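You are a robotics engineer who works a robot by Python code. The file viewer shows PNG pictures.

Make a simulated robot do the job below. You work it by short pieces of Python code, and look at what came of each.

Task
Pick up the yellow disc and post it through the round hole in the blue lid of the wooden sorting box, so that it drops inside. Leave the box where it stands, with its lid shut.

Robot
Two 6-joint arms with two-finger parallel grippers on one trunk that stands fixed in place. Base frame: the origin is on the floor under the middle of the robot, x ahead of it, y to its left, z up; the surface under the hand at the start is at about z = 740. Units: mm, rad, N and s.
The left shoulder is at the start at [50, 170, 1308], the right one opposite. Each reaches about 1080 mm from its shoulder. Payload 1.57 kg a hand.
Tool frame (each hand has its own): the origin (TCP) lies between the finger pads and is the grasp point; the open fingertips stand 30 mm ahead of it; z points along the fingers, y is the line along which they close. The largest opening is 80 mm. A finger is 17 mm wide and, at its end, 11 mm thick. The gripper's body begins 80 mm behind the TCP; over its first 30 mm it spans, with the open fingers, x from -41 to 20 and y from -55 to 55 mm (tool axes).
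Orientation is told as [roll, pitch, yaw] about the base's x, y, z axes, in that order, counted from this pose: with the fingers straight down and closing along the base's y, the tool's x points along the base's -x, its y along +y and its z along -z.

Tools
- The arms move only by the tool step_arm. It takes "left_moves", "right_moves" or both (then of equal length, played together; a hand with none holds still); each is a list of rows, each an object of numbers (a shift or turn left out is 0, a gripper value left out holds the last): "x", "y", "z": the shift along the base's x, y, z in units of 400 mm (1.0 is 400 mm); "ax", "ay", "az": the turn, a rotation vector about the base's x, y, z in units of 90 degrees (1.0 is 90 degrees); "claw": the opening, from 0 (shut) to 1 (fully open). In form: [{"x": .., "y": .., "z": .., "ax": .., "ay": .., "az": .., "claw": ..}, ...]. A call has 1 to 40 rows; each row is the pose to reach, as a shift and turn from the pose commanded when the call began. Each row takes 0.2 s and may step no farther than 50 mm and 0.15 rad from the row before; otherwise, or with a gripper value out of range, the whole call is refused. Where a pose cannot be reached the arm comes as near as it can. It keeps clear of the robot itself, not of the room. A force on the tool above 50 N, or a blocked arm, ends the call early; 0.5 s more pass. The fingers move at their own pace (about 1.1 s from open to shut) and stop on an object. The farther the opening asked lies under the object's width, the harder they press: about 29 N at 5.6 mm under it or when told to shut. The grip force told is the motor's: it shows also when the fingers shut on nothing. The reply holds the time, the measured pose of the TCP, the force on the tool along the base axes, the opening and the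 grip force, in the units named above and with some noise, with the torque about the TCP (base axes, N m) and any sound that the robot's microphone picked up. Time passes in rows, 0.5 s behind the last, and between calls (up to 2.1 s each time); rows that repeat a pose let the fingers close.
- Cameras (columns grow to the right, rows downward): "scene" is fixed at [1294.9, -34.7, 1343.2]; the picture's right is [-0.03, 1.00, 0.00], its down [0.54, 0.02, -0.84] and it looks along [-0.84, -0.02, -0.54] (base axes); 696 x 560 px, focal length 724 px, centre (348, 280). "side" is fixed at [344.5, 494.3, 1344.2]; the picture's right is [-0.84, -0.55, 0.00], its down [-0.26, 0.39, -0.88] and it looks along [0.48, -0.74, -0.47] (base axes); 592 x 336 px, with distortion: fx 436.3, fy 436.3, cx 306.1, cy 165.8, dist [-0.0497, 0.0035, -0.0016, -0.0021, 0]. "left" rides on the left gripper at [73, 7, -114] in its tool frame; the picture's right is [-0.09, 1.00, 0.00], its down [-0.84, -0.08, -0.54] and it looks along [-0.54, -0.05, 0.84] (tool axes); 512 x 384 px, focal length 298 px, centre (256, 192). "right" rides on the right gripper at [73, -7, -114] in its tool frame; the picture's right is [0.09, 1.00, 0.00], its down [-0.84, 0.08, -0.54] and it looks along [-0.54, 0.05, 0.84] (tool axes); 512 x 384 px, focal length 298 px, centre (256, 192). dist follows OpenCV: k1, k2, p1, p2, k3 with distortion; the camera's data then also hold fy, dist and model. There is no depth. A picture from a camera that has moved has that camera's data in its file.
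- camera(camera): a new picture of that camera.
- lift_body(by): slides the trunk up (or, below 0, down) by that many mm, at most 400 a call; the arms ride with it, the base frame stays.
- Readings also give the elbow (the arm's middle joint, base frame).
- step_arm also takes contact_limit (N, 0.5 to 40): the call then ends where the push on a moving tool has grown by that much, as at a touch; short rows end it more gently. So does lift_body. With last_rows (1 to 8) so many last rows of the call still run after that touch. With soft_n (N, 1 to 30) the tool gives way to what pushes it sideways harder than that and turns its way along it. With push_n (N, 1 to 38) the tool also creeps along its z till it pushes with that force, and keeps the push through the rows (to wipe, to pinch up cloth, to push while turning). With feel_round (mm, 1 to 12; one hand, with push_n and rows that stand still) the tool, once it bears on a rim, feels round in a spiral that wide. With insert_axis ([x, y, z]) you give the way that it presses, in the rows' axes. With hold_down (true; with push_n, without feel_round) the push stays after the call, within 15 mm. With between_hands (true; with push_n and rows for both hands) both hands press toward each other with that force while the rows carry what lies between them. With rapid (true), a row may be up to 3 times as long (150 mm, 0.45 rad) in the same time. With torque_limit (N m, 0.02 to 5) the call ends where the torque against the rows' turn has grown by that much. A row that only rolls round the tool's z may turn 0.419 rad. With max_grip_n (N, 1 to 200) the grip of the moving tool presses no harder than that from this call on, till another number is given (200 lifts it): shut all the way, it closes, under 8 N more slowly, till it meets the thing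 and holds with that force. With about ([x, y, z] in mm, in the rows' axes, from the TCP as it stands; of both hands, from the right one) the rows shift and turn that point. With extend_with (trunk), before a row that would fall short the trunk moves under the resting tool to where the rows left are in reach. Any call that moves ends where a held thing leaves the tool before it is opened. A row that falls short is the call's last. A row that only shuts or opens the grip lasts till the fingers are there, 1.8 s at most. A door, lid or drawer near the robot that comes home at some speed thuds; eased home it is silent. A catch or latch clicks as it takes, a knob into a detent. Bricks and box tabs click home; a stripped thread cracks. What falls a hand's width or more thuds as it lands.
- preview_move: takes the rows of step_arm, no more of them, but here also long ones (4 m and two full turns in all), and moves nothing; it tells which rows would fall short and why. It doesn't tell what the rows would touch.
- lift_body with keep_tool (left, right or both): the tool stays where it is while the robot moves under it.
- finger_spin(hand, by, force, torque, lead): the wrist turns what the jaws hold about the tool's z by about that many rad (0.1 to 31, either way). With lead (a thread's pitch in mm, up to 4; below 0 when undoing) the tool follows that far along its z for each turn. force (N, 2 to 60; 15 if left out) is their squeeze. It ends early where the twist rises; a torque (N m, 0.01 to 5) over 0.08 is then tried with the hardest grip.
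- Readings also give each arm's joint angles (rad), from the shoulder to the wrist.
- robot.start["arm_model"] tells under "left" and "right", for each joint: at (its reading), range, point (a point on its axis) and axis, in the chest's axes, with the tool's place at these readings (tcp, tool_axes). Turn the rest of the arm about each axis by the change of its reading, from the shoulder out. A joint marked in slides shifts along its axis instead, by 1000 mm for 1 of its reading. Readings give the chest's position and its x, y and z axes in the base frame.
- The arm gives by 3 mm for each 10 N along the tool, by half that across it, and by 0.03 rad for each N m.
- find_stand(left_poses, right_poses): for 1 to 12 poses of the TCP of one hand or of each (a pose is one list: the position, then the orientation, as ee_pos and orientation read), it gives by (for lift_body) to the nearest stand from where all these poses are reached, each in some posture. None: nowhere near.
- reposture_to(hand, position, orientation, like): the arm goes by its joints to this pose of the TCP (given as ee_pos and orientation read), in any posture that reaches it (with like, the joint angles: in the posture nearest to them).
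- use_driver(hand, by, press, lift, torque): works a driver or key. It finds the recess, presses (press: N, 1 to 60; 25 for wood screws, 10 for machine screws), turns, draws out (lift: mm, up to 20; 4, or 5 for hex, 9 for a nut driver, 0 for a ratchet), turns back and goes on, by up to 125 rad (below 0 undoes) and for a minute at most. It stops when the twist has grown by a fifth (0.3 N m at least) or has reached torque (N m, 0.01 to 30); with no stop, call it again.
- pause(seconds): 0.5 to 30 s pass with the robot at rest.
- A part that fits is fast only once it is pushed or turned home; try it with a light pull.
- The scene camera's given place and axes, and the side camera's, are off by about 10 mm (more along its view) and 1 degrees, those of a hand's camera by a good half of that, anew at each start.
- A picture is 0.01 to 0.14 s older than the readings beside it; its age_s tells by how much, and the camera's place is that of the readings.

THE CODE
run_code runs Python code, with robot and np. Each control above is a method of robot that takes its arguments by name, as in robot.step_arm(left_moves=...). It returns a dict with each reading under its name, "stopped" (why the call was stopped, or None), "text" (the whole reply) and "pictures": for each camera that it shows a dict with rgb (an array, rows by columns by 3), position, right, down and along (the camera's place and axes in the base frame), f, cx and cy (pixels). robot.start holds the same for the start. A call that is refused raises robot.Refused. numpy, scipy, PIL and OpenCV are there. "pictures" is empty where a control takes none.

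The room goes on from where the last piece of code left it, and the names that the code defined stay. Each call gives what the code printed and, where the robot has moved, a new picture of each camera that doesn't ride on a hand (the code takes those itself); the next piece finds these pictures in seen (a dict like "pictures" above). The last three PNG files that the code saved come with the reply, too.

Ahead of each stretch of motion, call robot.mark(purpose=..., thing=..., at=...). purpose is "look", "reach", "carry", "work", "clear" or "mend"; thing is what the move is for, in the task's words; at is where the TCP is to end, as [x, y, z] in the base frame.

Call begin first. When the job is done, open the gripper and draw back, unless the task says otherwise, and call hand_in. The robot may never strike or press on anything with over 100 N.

Request:
begin()

```text
The code runs in /workdir/runs/start0.
t: 0.0
left_ee_pos: [792.3, 169.9, 1086.8]
left_orientation: [-0.001, -0.002, 0.0]
left_ft_force: [0.6, 0.8, -0.5]
left_moment: [0.02, -0.02, -0.02]
left_width: 79.8
left_grip_force: 0.1
left_joint angles: [0.0, 0.0, 0.155, 0.187, 0.0, -1.571, 0.0]
left_elbow: [692.7, 167.9, 1305.7]
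right_ee_pos: [584.0, -346.9, 1087.6]
right_orientation: [-0.001, -0.002, 0.001]
right_ft_force: [0.4, 0.9, -0.5]
right_moment: [0.01, 0.01, 0.0]
right_width: 79.9
right_grip_force: 0.0
right_joint angles: [0.319, 0.0, 0.08, 0.08, 0.0, -1.569, -0.319]
right_elbow: [486.5, -315.3, 1308.0]
trunk travel left (down, up): [-813.0, 157.0]
chest position: [1.0, 0.4, 1307.1]
chest axes: [[1.0, 0.0, -0.0007], [0.0, 1.0, 0.0002], [0.0007, -0.0002, 1.0]]
at 0 s; pictures: scene, side
```

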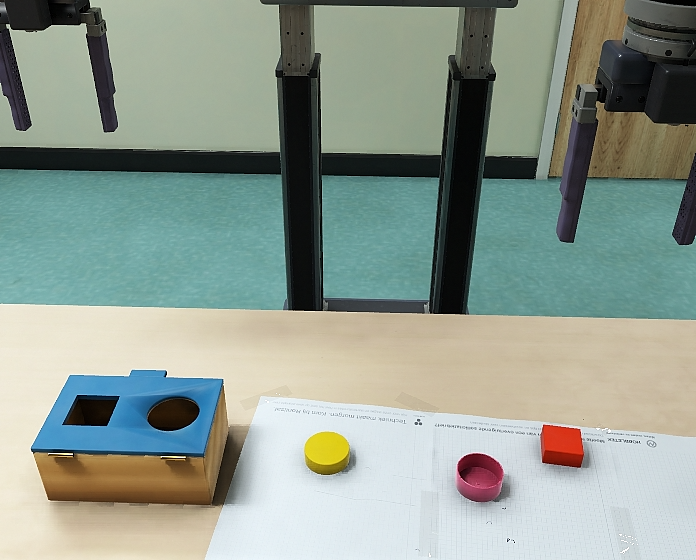

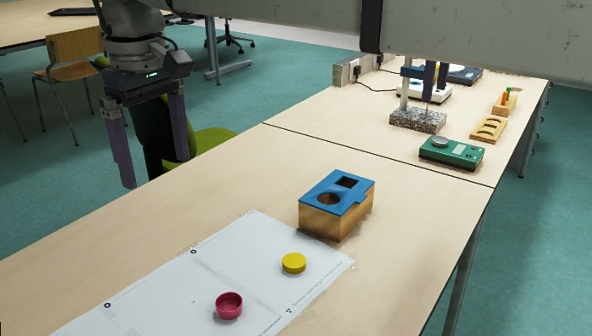

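```python
from PIL import Image
import cv2
print(robot.start.keys())
P=robot.start['pictures']
for k,v in P.items(): print(k,{a:b for a,b in v.items() if a!='rgb'})
print(robot.start['arm_model'])
def crop(p,box,s,name):
    im=Image.fromarray(p['rgb']).crop(box); im=im.resize((im.width*s,im.height*s),Image.BICUBIC); im.save(name)
crop(P['scene'],(10,350,380,520),4,'a.png')
crop(P['side'],(260,150,400,290),7,'b.png')
r=robot.camera(camera='right'); pr=r['pictures']['right']; print({a:b for a,b in pr.items() if a!='rgb'})
l=robot.camera(camera='left'); pl=l['pictures']['left']
Image.fromarray(np.hstack([pl['rgb'],pr['rgb']])).save('c.png')
```

```text
dict_keys(['stopped', 'text', 't', 'left_ee_pos', 'left_orientation', 'left_ft_force', 'left_moment', 'left_width', 'left_grip_force', 'left_joint angles', 'left_elbow', 'right_ee_pos', 'right_orientation', 'right_ft_force', 'right_moment', 'right_width', 'right_grip_force', 'right_joint angles', 'right_elbow', 'trunk travel left (down, up)', 'chest position', 'chest axes', 'pictures', 'arm_model'])
scene {'position': array([1294.9,  -34.7, 1343.2]), 'right': array([-0.0284,  0.9996,  0.    ]), 'down': array([ 0.5378,  0.0153, -0.8429]), 'along': array([-0.8426, -0.0239, -0.538 ]), 'f': 723.5, 'cx': 348.0, 'cy': 280.0, 'age_s': 0.112}
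right {'position': array([ 512.9, -353. , 1200.3]), 'right': array([-0.0911,  0.9959, -0.0011]), 'down': array([0.8366, 0.0772, 0.5424]), 'along': array([ 0.5401,  0.0485, -0.8402]), 'f': 298.2, 'cx': 256.0, 'cy': 192.0, 'age_s': 0.108}
left {'position': array([ 720.7,  178.7, 1200.4]), 'right': array([ 9.240e-02,  9.958e-01, -3.000e-04]), 'down': array([ 0.8368, -0.0775,  0.5421]), 'along': array([ 0.5397, -0.0504, -0.8404]), 'f': 298.2, 'cx': 256.0, 'cy': 192.0, 'age_s': 0.137}
side {'position': array([ 344.5,  494.3, 1344.2]), 'right': array([-0.8361, -0.5486,  0.    ]), 'down': array([-0.2568,  0.3913, -0.8837]), 'along': array([ 0.4848, -0.7389, -0.4681]), 'f': 436.3, 'cx': 306.1, 'cy': 165.8, 'fy': 436.3, 'dist': array([-0.0497,  0.0035, -0.0016, -0.0021,  0.    ]), 'model': 'radial', 'age_s': 0.104}
{'left': {'at': [0.0, 0.0, 0.15568, 0.18692, 0.0, -1.57097, 0.0], 'range': [[-1.8675, 1.8675], [0.0, 0.0], [0.0, 0.24435], [0.0, 0.24435], [-2.86234, 2.86234], [-2.00713, 2.00713], [-3.00197, 3.00197]], 'point': [[49.2, 170.3, -109.3], [49.1, 170.3, 0.7], [484.8, 170.3, 1.0], [691.7, 170.3, 1.1], [691.7, 170.3, 1.1], [791.7, 170.3, 1.2], [791.8, 170.3, -63.8]], 'axis': [[-0.0007, 0.0002, 1.0], [0.0, 0.0, 0.0], [1.0, 0.0, 0.0007], [1.0, 0.0, 0.0007], [-1.0, 0.0, -0.0007], [0.0, -1.0, 0.0002], [-0.0006, 0.0002, 1.0]], 'slides': [False, False, True, True, False, False, False], 'tcp': [791.9, 170.3, -218.8], 'tool_axes': [[-1.0, 0.0, -0.0006], [0.0, 1.0, -0.0002], [0.0006, -0.0002, -1.0]]}, 'right': {'at': [0.31957, 0.0, 0.08098, 0.08098, -0.00052, -1.56888, -0.3194], 'range': [[-1.8675, 1.8675], [0.0, 0.0], [0.0, 0.24435], [0.0, 0.24435], [-2.86234, 2.86234], [-2.00713, 2.00713], [-3.00197, 3.00197]], 'point': [[49.2, -169.7, -109.2], [49.1, -169.7, 0.8], [391.8, -283.1,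 1.0], [487.7, -314.8, 1.1], [487.7, -314.8, 1.1], [582.6, -346.3, 1.1], [582.7, -346.3, -63.9]], 'axis': [[0.0007, -0.0002, -1.0], [0.0, 0.0, 0.0], [0.9494, -0.3142, 0.0007], [0.9494, -0.3142, 0.0007], [0.9494, -0.3142, 0.0007], [-0.3142, -0.9493, 0.0005], [0.0023, -0.0013, -1.0]], 'slides': [False, False, True, True, False, False, False], 'tcp': [583.1, -346.5, -218.9], 'tool_axes': [[-1.0, 0.0003, -0.0023], [0.0003, 1.0, -0.0013], [0.0023, -0.0013, -1.0]]}}
{'position': array([ 512.9, -353. , 1200.3]), 'right': array([-0.0911,  0.9959, -0.0011]), 'down': array([0.8366, 0.0772, 0.5424]), 'along': array([ 0.5401,  0.0485, -0.8402]), 'f': 298.2, 'cx': 256.0, 'cy': 192.0, 'age_s': 0.108}
at 0 s; pictures: a.png, b.png, c.png
```

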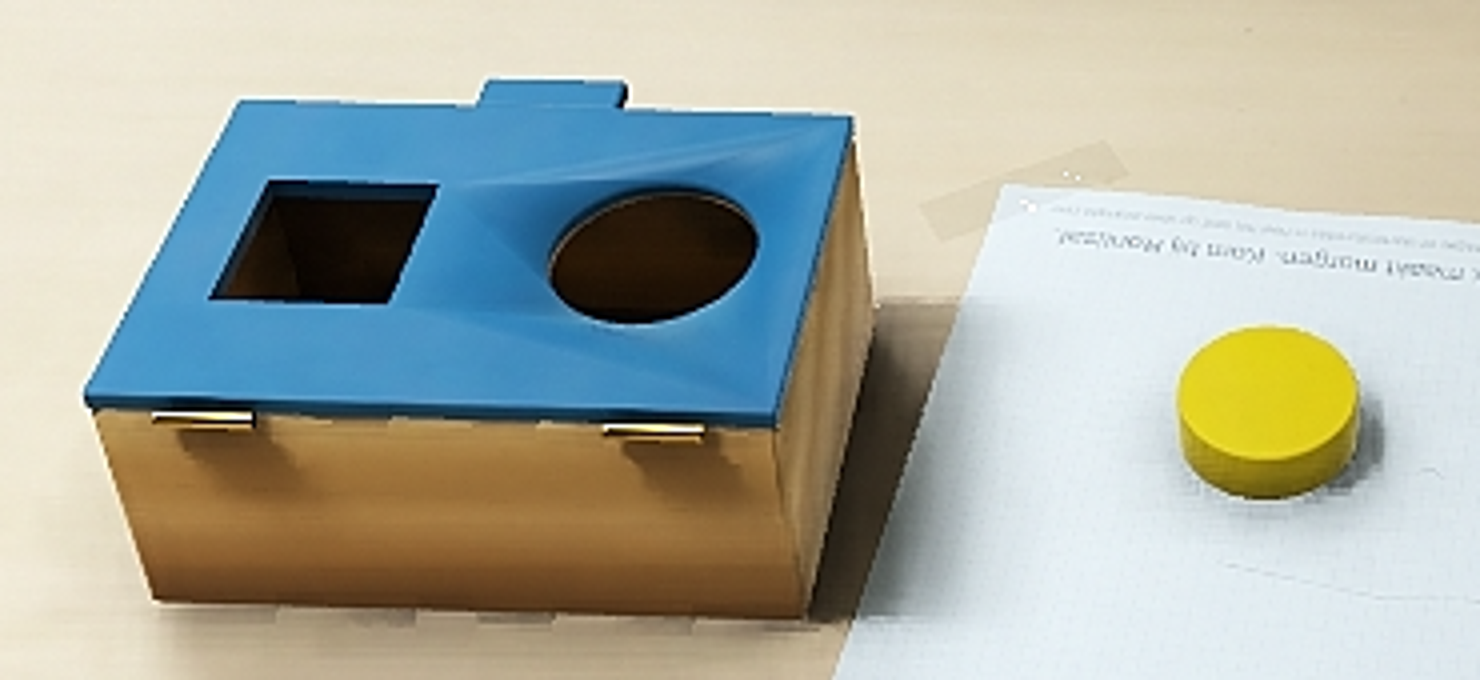

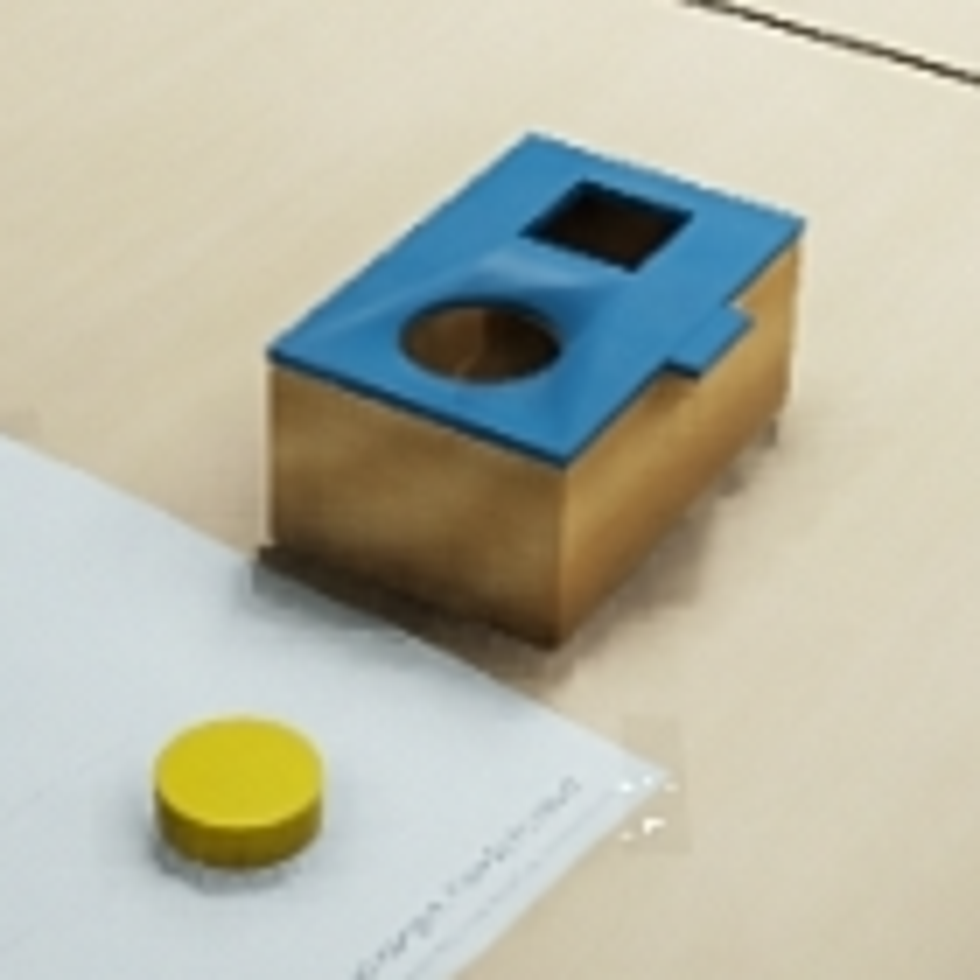

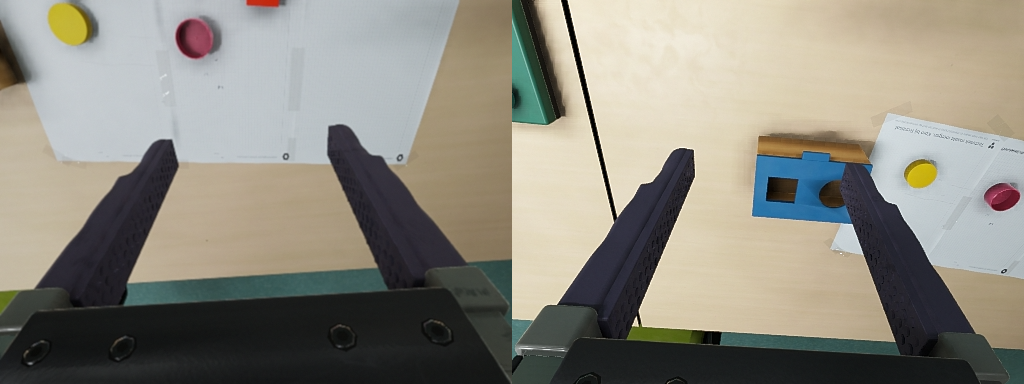

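```python
def ray(p,u,v):
    if 'dist' in p:
        K=np.array([[p['f'],0,p['cx']],[0,p['fy'],p['cy']],[0,0,1.]])
        x,y=cv2.undistortPoints(np.array([[[u,v]]],float),K,np.array(p['dist']))[0,0]
    else: x,y=(u-p['cx'])/p['f'],(v-p['cy'])/p['f']
    d=x*np.array(p['right'])+y*np.array(p['down'])+np.array(p['along'])
    return np.array(p['position'],float),d/np.linalg.norm(d)
def onz(p,u,v,z):
    o,d=ray(p,u,v); return o+d*(z-o[2])/d[2]
def tri(rs):
    A=sum(np.eye(3)-np.outer(d,d) for o,d in rs); b=sum((np.eye(3)-np.outer(d,d))@o for o,d in rs)
    x=np.linalg.solve(A,b); return x,[round(float(np.linalg.norm(np.cross(x-o,d))),1) for o,d in rs]
def proj(p,X):
    X=np.atleast_2d(X)-p['position']; z=X@p['along']; x=X@p['right']/z; y=X@p['down']/z
    if 'dist' in p:
        k1,k2,p1,p2,k3=p['dist']; r=x*x+y*y; c=1+k1*r+k2*r*r
        x,y=x*c+2*p1*x*y+p2*(r+2*x*x), y*c+p1*(r+2*y*y)+2*p2*x*y
    return np.c_[p['cx']+p['f']*x,p['cy']+p['f']*y]
np.set_printoptions(precision=1,suppress=True)
sc=lambda u,v:(10+u/4,350+v/4); sd=lambda u,v:(260+u/7,150+v/7)
pts={'disc':((1268,392),(240,771)),'hole':((654,255),(481,340)),'c1':((853,117),(564,458)),'c2':((239,100),(805,220)),'c3':((85,392),(530,133)),'c4':((777,414),(269,350))}
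for k,(a,b) in pts.items():
    print(k,tri([ray(P['scene'],*sc(*a)),ray(P['side'],*sd(*b))]))
print('bottom',tri([ray(P['scene'],*sc(806,618)),ray(P['side'],*sd(271,545))]))
for z in (750,755,760):
    print(z,onz(P['scene'],*sc(1268,392),z),onz(P['side'],*sd(240,771),z),onz(P['scene'],*sc(1359,392),z)-onz(P['scene'],*sc(1177,392),z))
crop(pr,(230,120,450,240),6,'a.png')
crop(pl,(20,0,240,80),6,'b.png')
```

```text
disc (array([738. , -69.3, 768.7]), [5.0, 5.0])
hole (array([ 752.8, -225.3,  828. ]), [4.5, 4.5])
c1 (array([ 698.3, -183.3,  827.8]), [5.2, 5.2])
c2 (array([ 698.8, -350.7,  829.7]), [5.3, 5.3])
c3 (array([ 806.8, -349.9,  830.8]), [4.3, 4.3])
c4 (array([ 805.8, -183.4,  827.7]), [4.2, 4.2])
bottom (array([ 804.6, -183.4,  753.1]), [5.3, 5.3])
750 [715.3 -74.6 750. ] [751.3 -81.3 750. ] [-1.4 50.8  0. ]
755 [720.2 -74.3 755. ] [747.9 -76.5 755. ] [-1.4 50.4  0. ]
760 [725.1 -73.9 760. ] [744.4 -71.6 760. ] [-1.4 50.   0. ]
at 0 s; pictures: a.png, b.png
```

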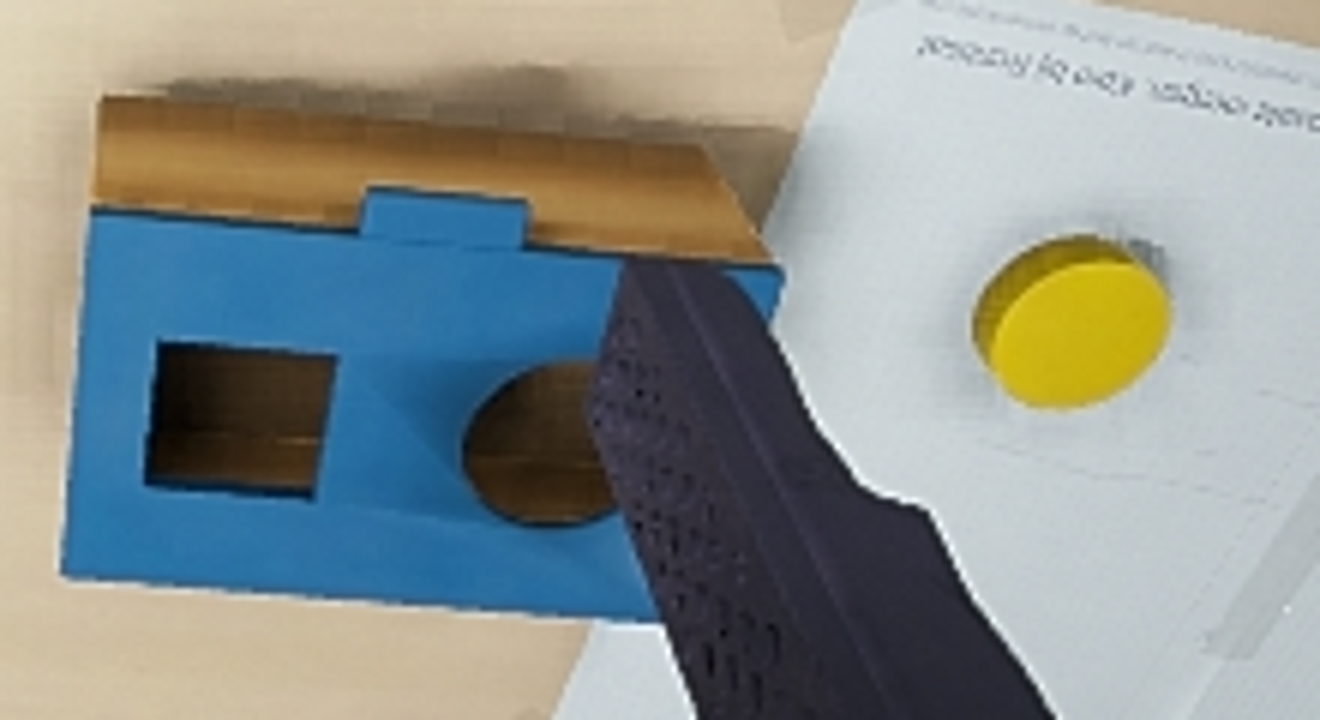

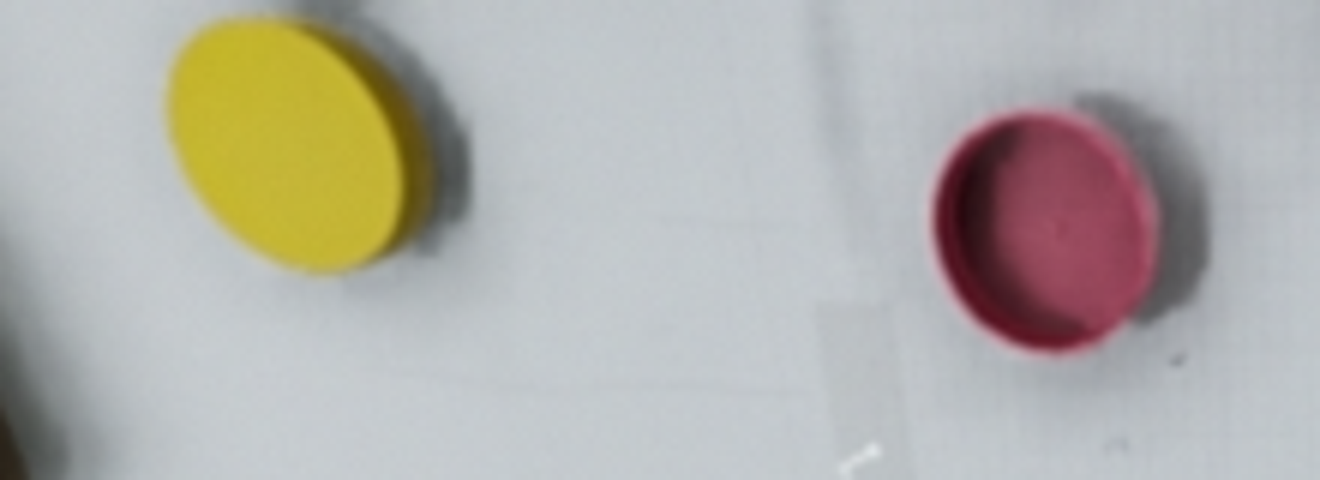

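```python
for z in (-10,-40,-200,-300):
    r=robot.preview_move(right_moves=[{'x':150/400,'y':275/400,'z':z/400}]); print(z,r['text'])
r=robot.find_stand(right_poses=[[735,-72,780,0,0,0]]); print(r['text'])
r=robot.find_stand(right_poses=[[735,-72,780,0,0,0],[750,-225,860,0,0,0]]); print(r['text'])
print('cap',tri([ray(P['scene'],480.5,471),ray(P['side'],228.5,301),ray(pl,20+1045/6,231/6),ray(pr,491,199)]))
print('disc',tri([ray(P['scene'],*sc(1268,392)),ray(P['side'],*sd(240,771)),ray(pl,20+285/6,145/6),ray(pr,230+1082/6,120+335/6)]))
print('disc hands',tri([ray(pl,20+285/6,145/6),ray(pr,230+1082/6,120+335/6)]))
print('red',onz(P['scene'],562,440,770))
```

```text
-10 right hand would fall short: row 1 (row 1: the arm can't take that pose from this posture; short by 224.0 mm and 0.0 rad; no clear posture reaches the last pose from here; with extend_with the robot looks for a place from which the rows are in reach)
-40 right hand would fall short: row 1 (row 1: the arm can't take that pose from this posture; short by 303.0 mm and 0.0 rad; no clear posture reaches the last pose from here; with extend_with the robot looks for a place from which the rows are in reach)
-200 right hand would fall short: row 1 (row 1: the arm can't take that pose from this posture; short by 370.0 mm and 0.0 rad; the last pose is in reach with the trunk moved by -200.0 mm; with extend_with the robot looks for a place from which the rows are in reach)
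-300 right hand would fall short: row 1 (row 1: the arm can't take that pose from this posture; short by 432.0 mm and 0.0 rad; the last pose is in reach with the trunk moved by -300.0 mm; with extend_with the robot looks for a place from which the rows are in reach)
by: None
by: None
cap (array([764.7,  90.7, 768. ]), [3.5, 8.3, 10.1, 7.3])
disc (array([733.4, -69.1, 765. ]), [5.0, 7.7, 10.2, 5.1])
disc hands (array([731.3, -68.9, 761.3]), [7.3, 7.3])
red [715.6 183.  770. ]
at 0 s; pictures: scene, side
```

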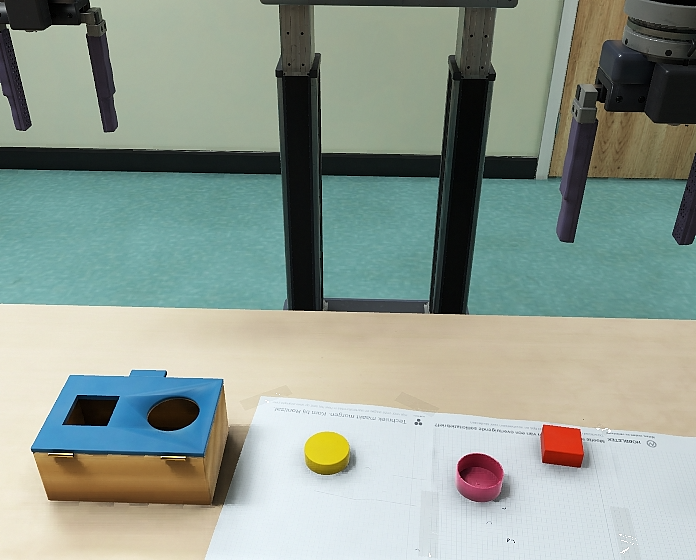

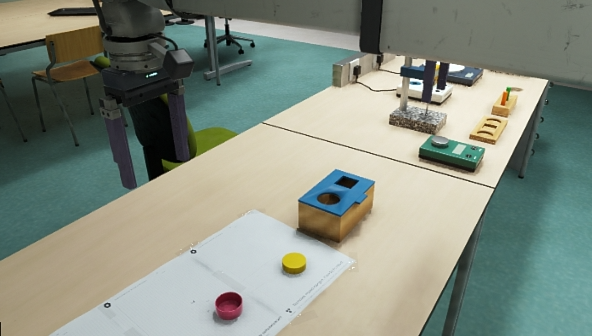

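```python
def pv(**k):
    try: print(robot.preview_move(**k)['text'])
    except Exception as e: print('ERR',e)
pv(right_moves=[{'x':150/400,'y':275/400}])
for z in (-5,-10,-20,-40):
    print(z); pv(right_moves=[{'z':z/400}])
    pv(right_moves=[{'z':z/400}],left_moves=[{'z':z/400}])
for z in (-10,-40,-200):
    print(z); pv(right_moves=[{'x':150/400,'y':275/400,'z':z/400}],left_moves=[{'z':z/400}])
for z in (787.6,777.6,837.6,887.6):
    print(z,robot.find_stand(right_poses=[[735,-72,z,0,0,0]])['text'])
import inspect
print([m for m in dir(robot) if not m.startswith('_')])
```

```text
every row is in reach
-5
right hand would fall short: row 1 (row 1: the arm can't take that pose from this posture; short by 5.0 mm and 0.0 rad; no clear posture reaches the last pose from here; with extend_with the robot looks for a place from which the rows are in reach)
left hand would fall short: row 1 (row 1: the arm can't take that pose from this posture; short by 5.0 mm and 0.0 rad; no clear posture reaches the last pose from here; with extend_with the robot looks for a place from which the rows are in reach)
right hand would fall short: row 1 (row 1: the arm can't take that pose from this posture; short by 5.0 mm and 0.0 rad; no clear posture reaches the last pose from here; with extend_with the robot looks for a place from which the rows are in reach)
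-10
right hand would fall short: row 1 (row 1: the arm can't take that pose from this posture; short by 10.0 mm and 0.0 rad; no clear posture reaches the last pose from here; with extend_with the robot looks for a place from which the rows are in reach)
left hand would fall short: row 1 (row 1: the arm can't take that pose from this posture; short by 10.0 mm and 0.0 rad; no clear posture reaches the last pose from here; with extend_with the robot looks for a place from which the rows are in reach)
right hand would fall short: row 1 (row 1: the arm can't take that pose from this posture; short by 10.0 mm and 0.0 rad; no clear posture reaches the last pose from here; with extend_with the robot looks for a place from which the rows are in reach)
-20
right hand would fall short: row 1 (row 1: the arm can't take that pose from this posture; short by 20.0 mm and 0.0 rad; no clear posture reaches the last pose from here; with extend_with the robot looks for a place from which the rows are in reach)
left hand would fall short: row 1 (row 1: the arm can't take that pose from this posture; short by 20.0 mm and 0.0 rad; no clear posture reaches the last pose from here; with extend_with the robot looks for a place from which the rows are in reach)
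right hand would fall short: row 1 (row 1: the arm can't take that pose from this posture; short by 20.0 mm and 0.0 rad; no clear posture reaches the last pose from here; with extend_with the robot looks for a place from which the rows are in reach)
-40
right hand would fall short: row 1 (row 1: the arm can't take that pose from this posture; short by 39.0 mm and 0.0 rad; no clear posture reaches the last pose from here; with extend_with the robot looks for a place from which the rows are in reach)
left hand would fall short: row 1 (row 1: the arm can't take that pose from this posture; short by 39.0 mm and 0.0 rad; no clear posture reaches the last pose from here; with extend_with the robot looks for a place from which the rows are in reach)
right hand would fall short: row 1 (row 1: the arm can't take that pose from this posture; short by 39.0 mm and 0.0 rad; no clear posture reaches the last pose from here; with extend_with the robot looks for a place from which the rows are in reach)
-10
left hand would fall short: row 1 (row 1: the arm can't take that pose from this posture; short by 10.0 mm and 0.0 rad; no clear posture reaches the last pose from here; with extend_with the robot looks for a place from which the rows are in reach)
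right hand would fall short: row 1 (row 1: the arm can't take that pose from this posture; short by 224.0 mm and 0.0 rad; no clear posture reaches the last pose from here; with extend_with the robot looks for a place from which the rows are in reach)
-40
left hand would fall short: row 1 (row 1: the arm can't take that pose from this posture; short by 40.0 mm and 0.0 rad; no clear posture reaches the last pose from here; with extend_with the robot looks for a place from which the rows are in reach)
right hand would fall short: row 1 (row 1: the arm can't take that pose from this posture; short by 303.0 mm and 0.0 rad; no clear posture reaches the last pose from here; with extend_with the robot looks for a place from which the rows are in reach)
-200
left hand would fall short: row 1 (row 1: the arm can't take that pose from this posture; short by 200.0 mm and 0.0 rad; the last pose is in reach with the trunk moved by -200.0 mm; with extend_with the robot looks for a place from which the rows are in reach)
right hand would fall short: row 1 (row 1: the arm can't take that pose from this posture; short by 370.0 mm and 0.0 rad; the last pose is in reach with the trunk moved by -200.0 mm; with extend_with the robot looks for a place from which the rows are in reach)
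787.6 by: -300.0
777.6 by: None
837.6 by: None
887.6 by: -200.0
['Refused', 'start']
at 0 s; pictures: scene, side
```

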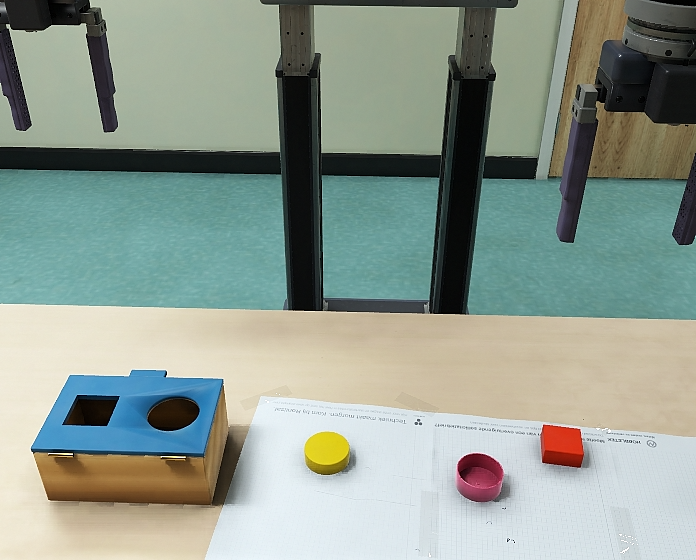

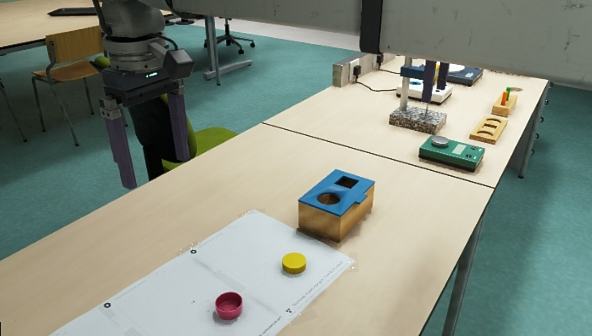

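```python
pv(left_moves=[{'x':(733-792.3)/400,'y':(-69-170)/400},{'x':(750-792.3)/400,'y':(-225-170)/400}])
def rows(dx,dy,n,claw=None):
    out=[]
    for i in range(1,n+1):
        t=i/n; s=t*t*(3-2*t)
        d={'x':dx*s/400,'y':dy*s/400}
        if claw is not None: d['claw']=claw
        out.append(d)
    return out
R=rows(733-792.3,-69-169.9,8)
t=robot.preview_move(left_moves=R+[{'x':(750-792.3)/400,'y':(-225-170)/400}])['text']; print(t)
shots=[]
def shot(name=None):
    r=robot.camera(camera='left'); p=r['pictures']['left']; shots.append((r,p))
    if name: crop(p,(0,0,512,384),3,name)
    return p
if t.startswith('every row'):
    robot.mark(purpose='reach',thing='yellow disc',at=[733,-69,779])
    r=robot.step_arm(left_moves=R); print(r['text'])
    p1=shot('a.png'); print(shots[-1][0]['text'])
```

```text
every row is in reach
every row is in reach
t: 2.2
left_ee_pos: [736.0, -70.8, 1086.5]
left_orientation: [0.0, 0.0, 0.0]
left_ft_force: [-0.7, 0.1, 0.7]
left_moment: [0.01, -0.01, -0.03]
left_width: 79.8
left_grip_force: 0.1
left_joint angles: [-0.337, 0.0, 0.148, 0.178, 0.0, -1.571, 0.337]
left_elbow: [642.1, -35.7, 1309.7]
right_ee_pos: [584.1, -347.4, 1087.5]
right_orientation: [-0.001, 0.0, 0.001]
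right_ft_force: [0.2, 0.8, -0.6]
right_moment: [0.0, 0.02, 0.02]
right_width: 79.9
right_grip_force: 0.0
right_joint angles: [0.319, 0.0, 0.08, 0.08, 0.0, -1.569, -0.319]
right_elbow: [486.5, -315.3, 1308.0]
left joints allow a turn about the tool's z of: [3.316, -2.618]
trunk travel left (down, up): [-813.0, 157.0]
chest position: [0.9, -0.0, 1307.1]
chest axes: [[1.0, -0.0001, -0.0006], [0.0001, 1.0, 0.0006], [0.0006, -0.0006, 1.0]]
taken
at 2 s; pictures: scene, side, a.png
```

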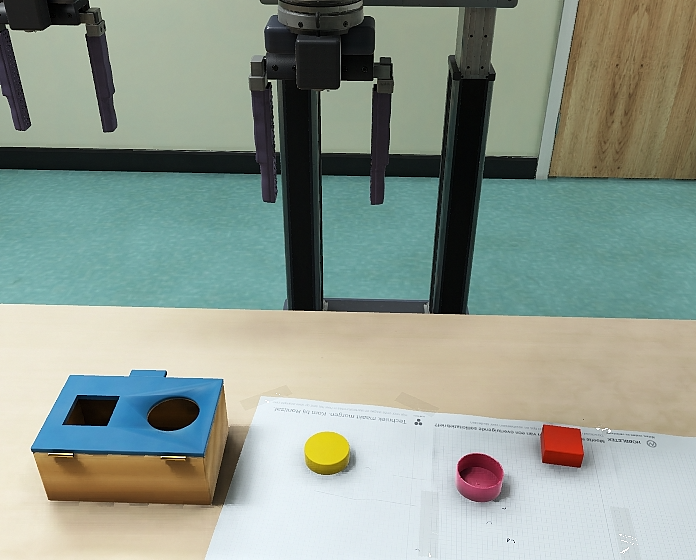

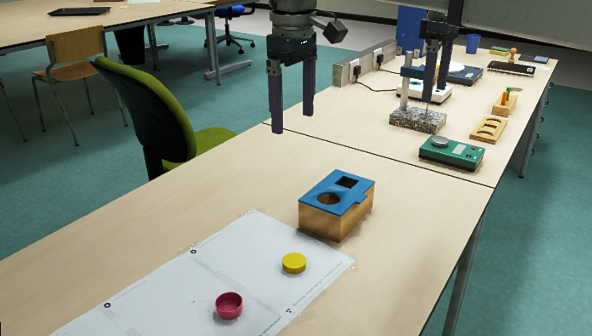

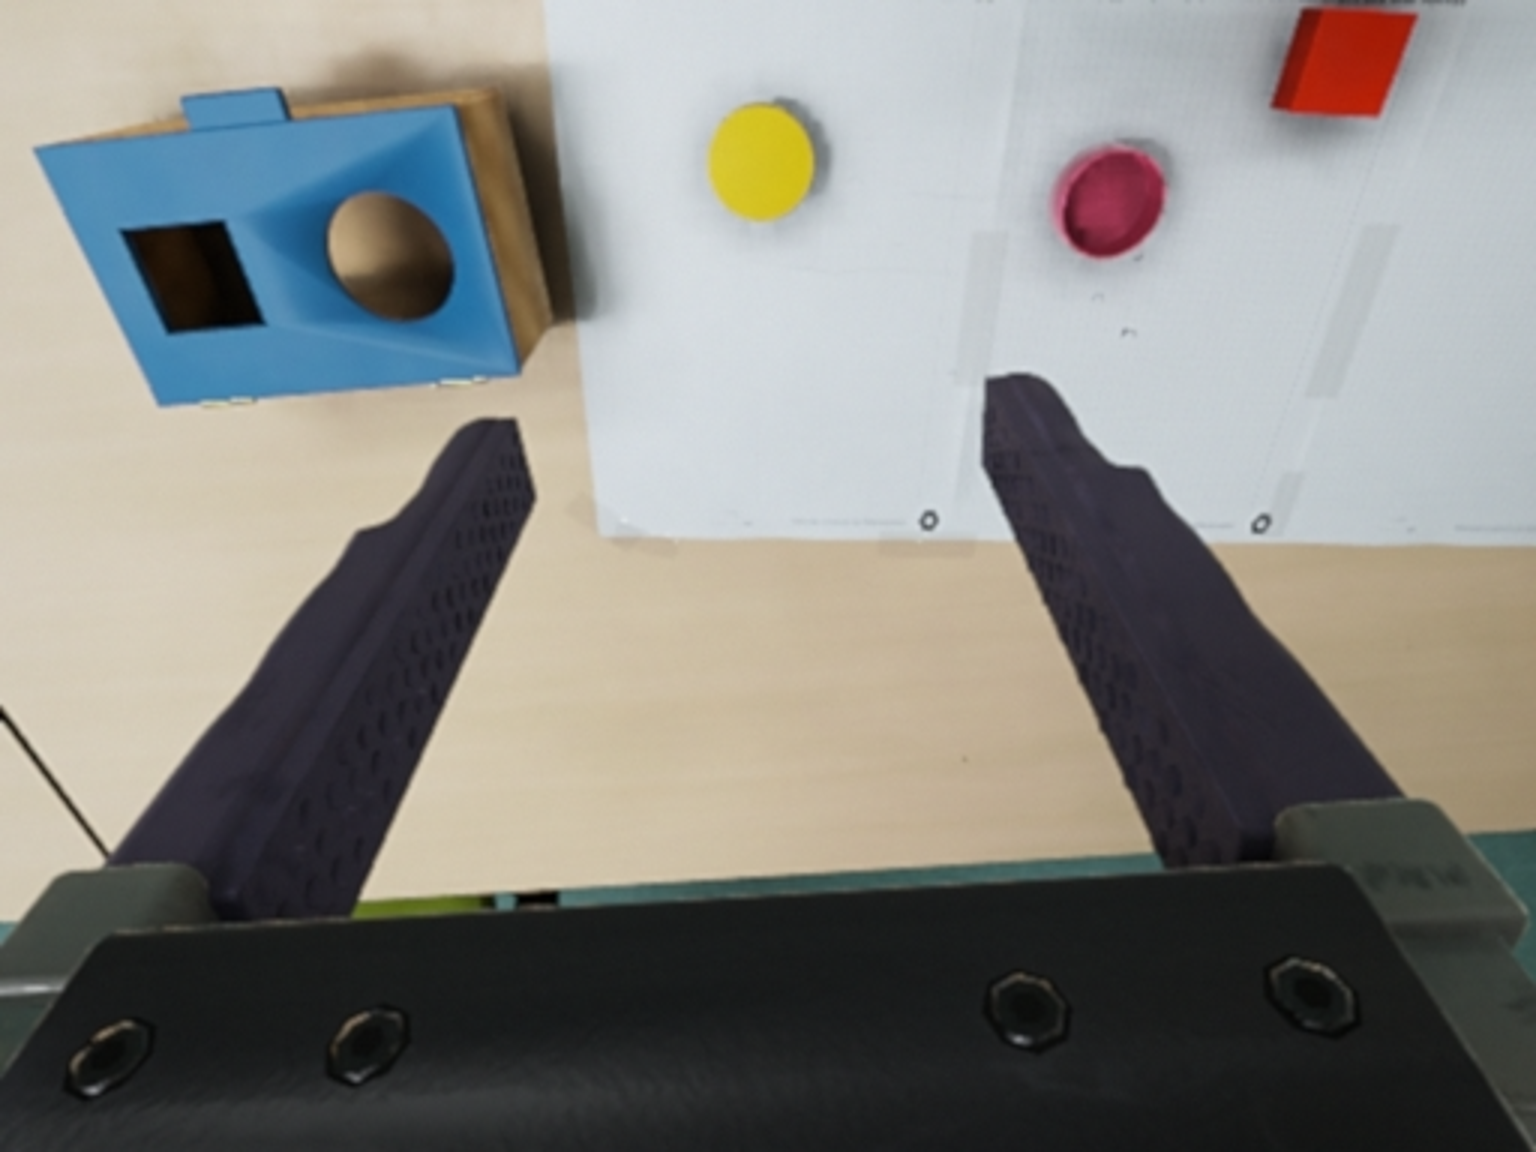

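```python
print('disc',tri([ray(pl,20+285/6,145/6),ray(p1,761/3,162/3)]))
print('cap',tri([ray(pl,20+1045/6,231/6),ray(p1,1113/3,204/3)]))
S1=seen
r=robot.lift_body(by=-260); print(r['text'])
p2=shot('a.png'); print({a:b for a,b in p2.items() if a!='rgb'})
```

```text
disc (array([724.9, -70.4, 752.1]), [0.1, 0.1])
cap (array([757.2,  92. , 753.8]), [0.7, 0.7])
t: 5.8
left_ee_pos: [734.7, -70.4, 826.4]
left_orientation: [0.0, 0.0, 0.0]
left_ft_force: [1.2, 0.3, 0.6]
left_moment: [0.01, 0.04, -0.02]
left_width: 79.8
left_grip_force: 0.2
left_joint angles: [-0.337, 0.0, 0.148, 0.178, 0.0, -1.571, 0.337]
left_elbow: [642.5, -35.9, 1046.4]
right_ee_pos: [584.8, -348.3, 826.8]
right_orientation: [-0.001, 0.0, 0.001]
right_ft_force: [0.3, 0.2, -0.1]
right_moment: [0.0, 0.01, 0.02]
right_width: 79.9
right_grip_force: 0.1
right_joint angles: [0.321, 0.0, 0.08, 0.08, 0.0, -1.569, -0.321]
right_elbow: [488.9, -317.9, 1047.6]
trunk travel left (down, up): [-553.0, 417.0]
chest position: [0.3, -1.9, 1048.1]
chest axes: [[1.0, 0.0, -0.0006], [0.0, 1.0, 0.0006], [0.0006, -0.0006, 1.0]]
{'position': array([663.2, -60.6, 940.5]), 'right': array([0.1, 1. , 0. ]), 'down': array([ 0.8, -0.1,  0.5]), 'along': array([ 0.5, -0. , -0.8]), 'f': 298.2, 'cx': 256.0, 'cy': 192.0, 'age_s': 0.131}
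at 6 s; pictures: scene, side, a.png
```

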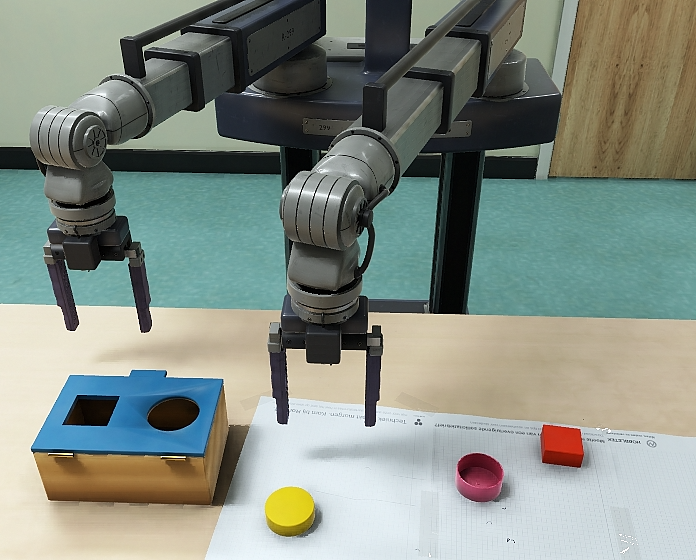

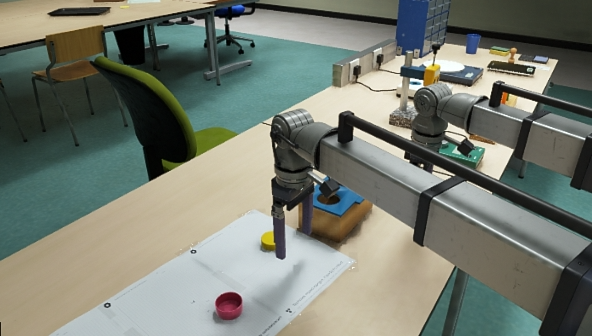

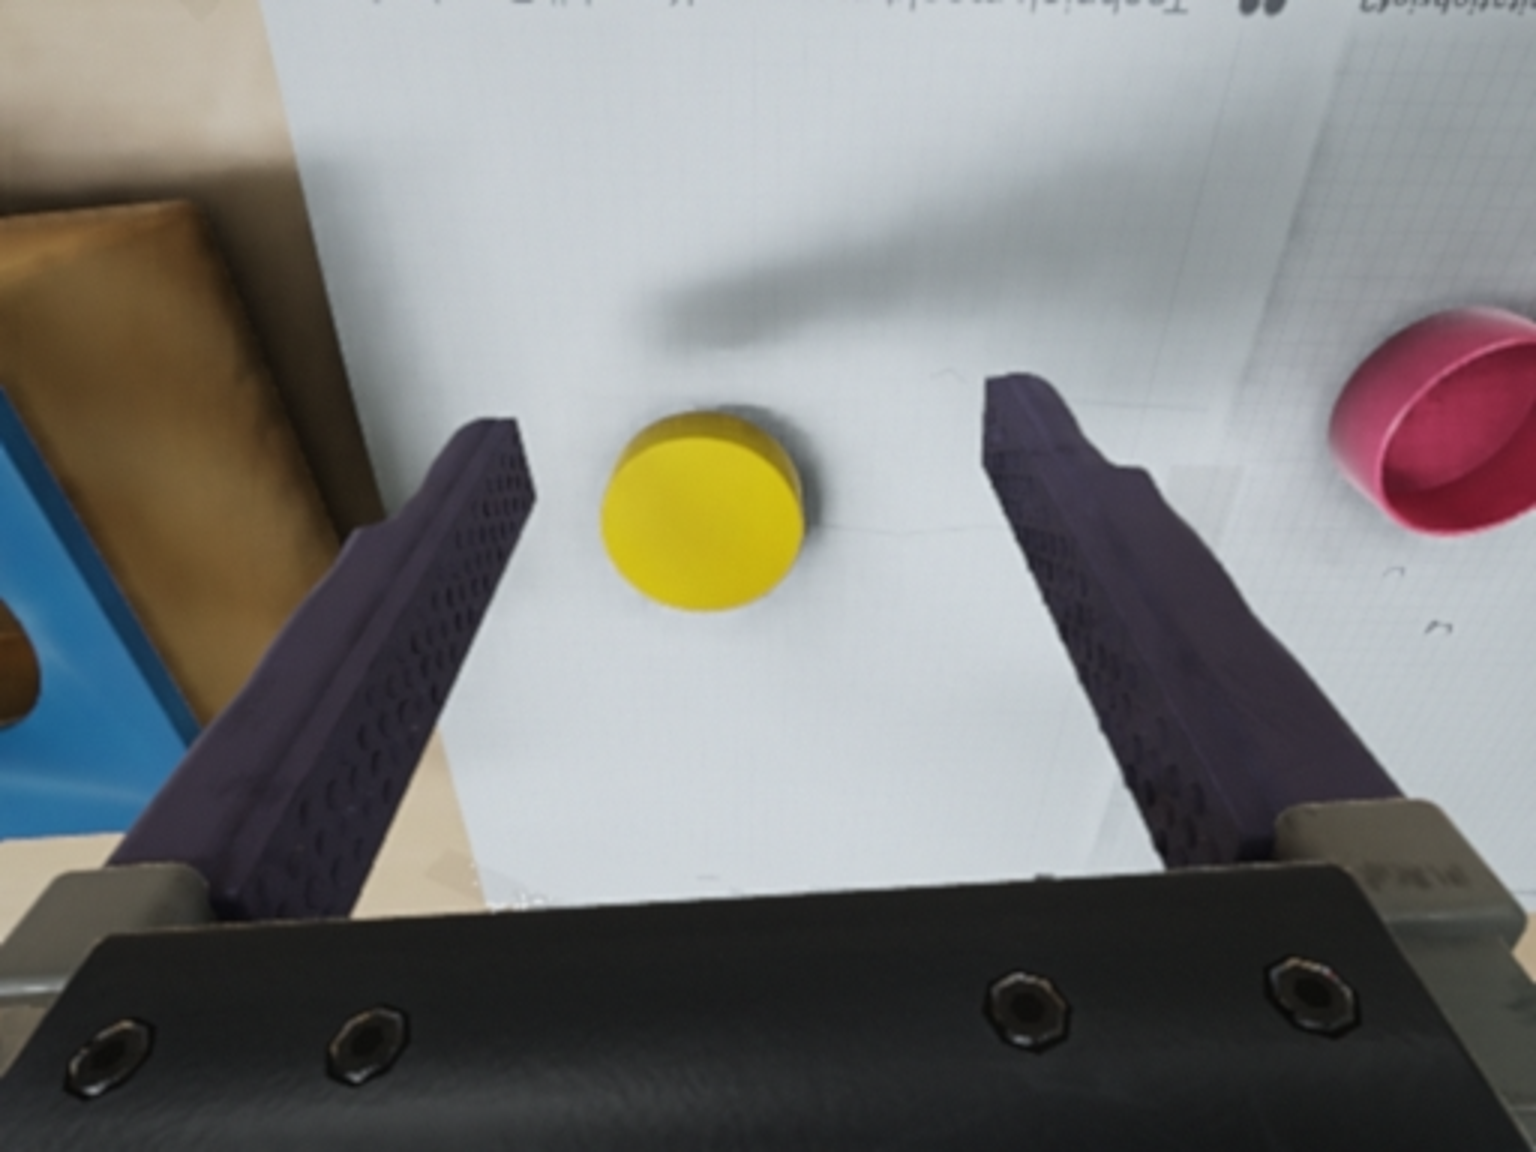

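```python
S2=seen
def ymask(rgb):
    f=rgb.astype(float); return ((f[...,0]+f[...,1])/2-f[...,2]>110)&(f[...,1]>0.8*f[...,0])
for i in range(3):
    s=robot.camera(camera='scene'); ps=s['pictures']['scene']; v,u=np.nonzero(ymask(ps['rgb'])[400:,230:]); 
    p=shot(); v2,u2=np.nonzero(ymask(p['rgb'])); print(s.get('t'),u.mean()+230,v.mean()+400,u2.mean(),v2.mean(),p['position'])
print(onz(p2,703/3,523/3,756), onz(ps,290,506,756)-onz(ps,327,448,756))
crop(ps,(10,340,410,560),4,'a.png')
crop(S2['side'],(220,150,400,290),7,'b.png')
crop(p2,(140,100,370,220),6,'c.png')
```

```text
None 288.4937163375224 507.9868342309994 219.19120065789474 217.1936677631579 [663.2 -60.6 940.4]
None 288.49700598802394 508.0005988023952 219.25696101829755 216.63444709626094 [663.2 -60.6 940.4]
None 288.5212447636146 507.9928186714542 219.1406446211804 217.41565508580996 [663.2 -60.6 940.4]
[765.  -85.4 756. ] [ 81.  -33.2   0. ]
at 6 s; pictures: a.png, b.png, c.png
```

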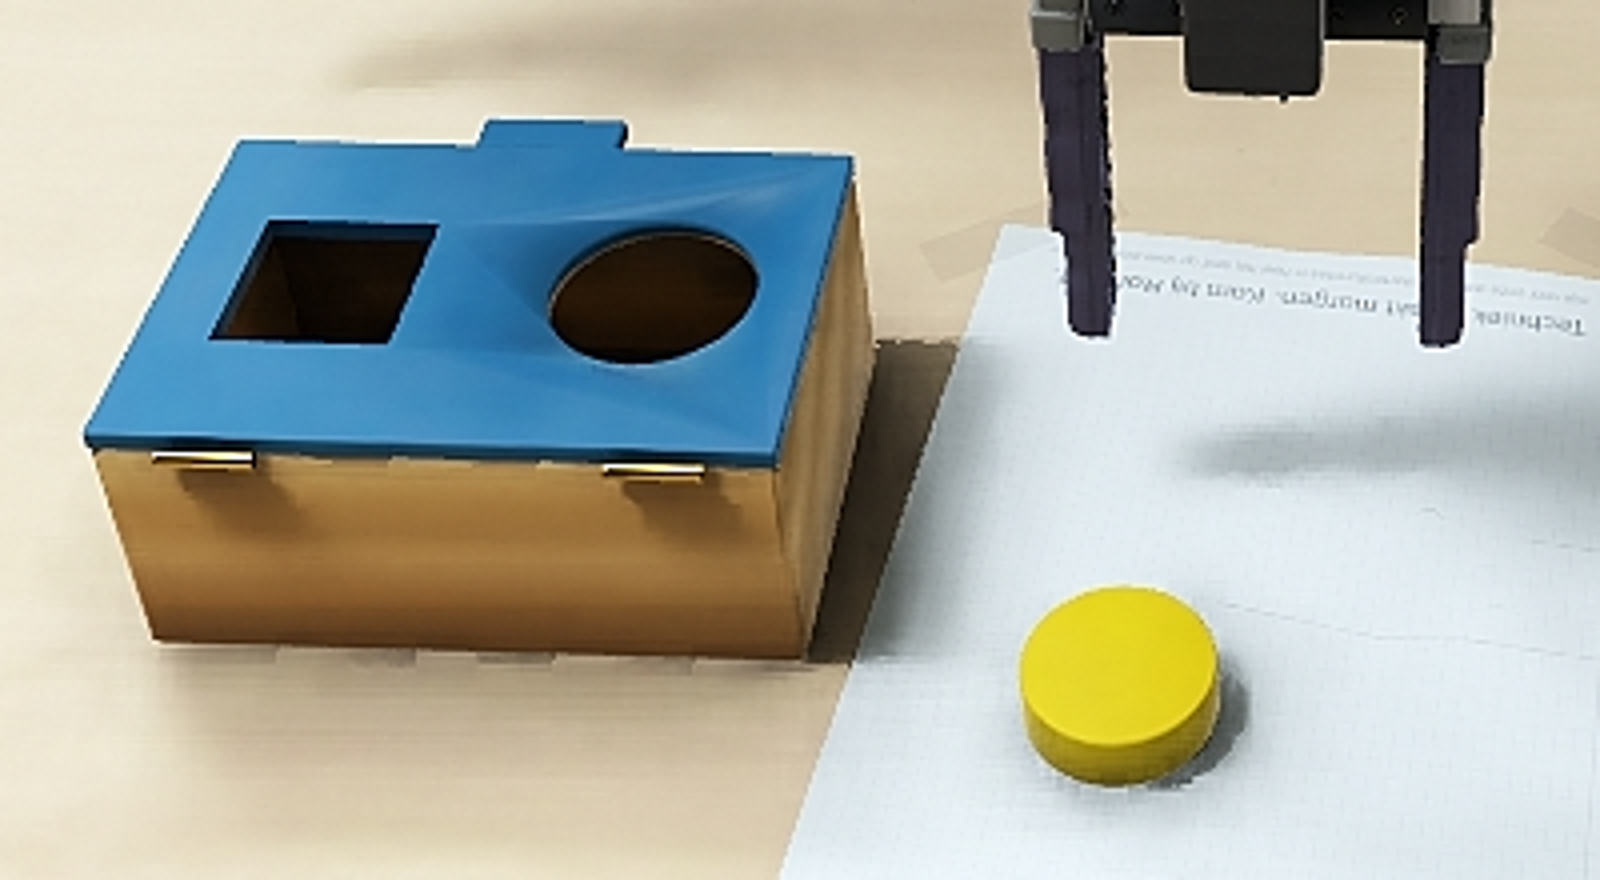

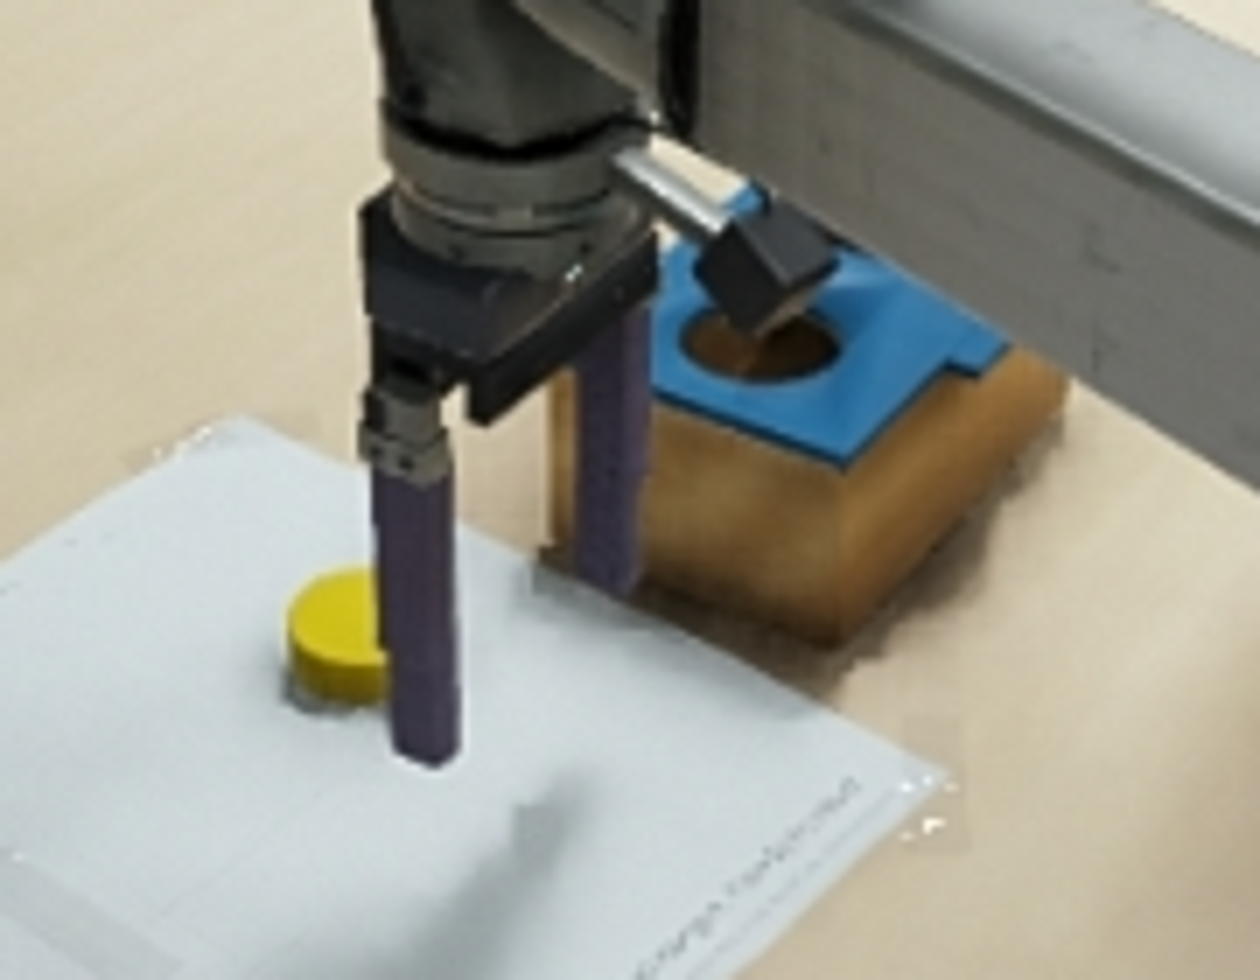

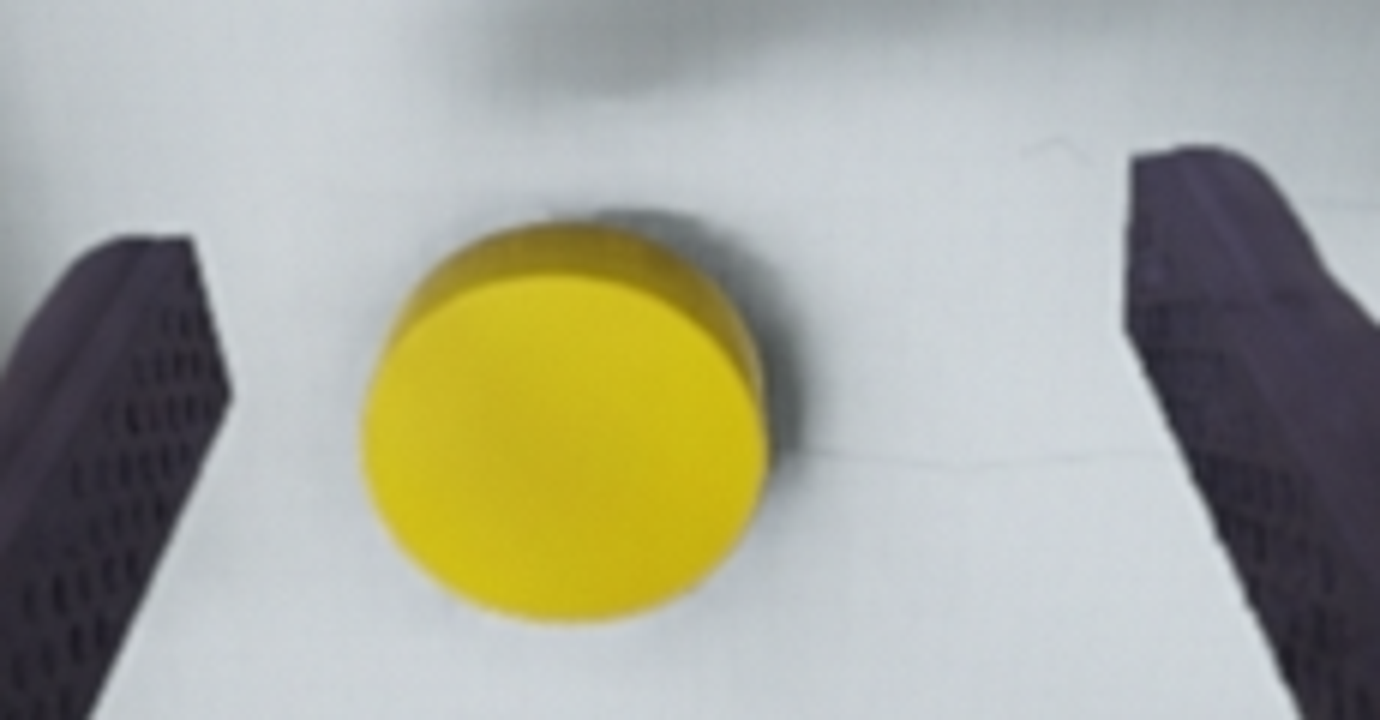

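```python
def avgshot(cam='left',n=6):
    ps=[robot.camera(camera=cam)['pictures'][cam] for i in range(n)]
    p=dict(ps[-1]); p['rgbf']=np.mean([q['rgb'].astype(float) for q in ps],0); p['rgb']=p['rgbf'].round().astype(np.uint8)
    for k in ('position','right','down','along'): p[k]=np.mean([q[k] for q in ps],0)
    return p
p3=avgshot(); q3=avgshot('right'); s3=avgshot('scene')
crop(p3,(0,0,512,384),3,'a.png'); crop(q3,(0,0,512,384),3,'b.png'); crop(p1,(0,15,210,150),7,'c.png')
```

```text
at 6 s; pictures: a.png, b.png, c.png
```

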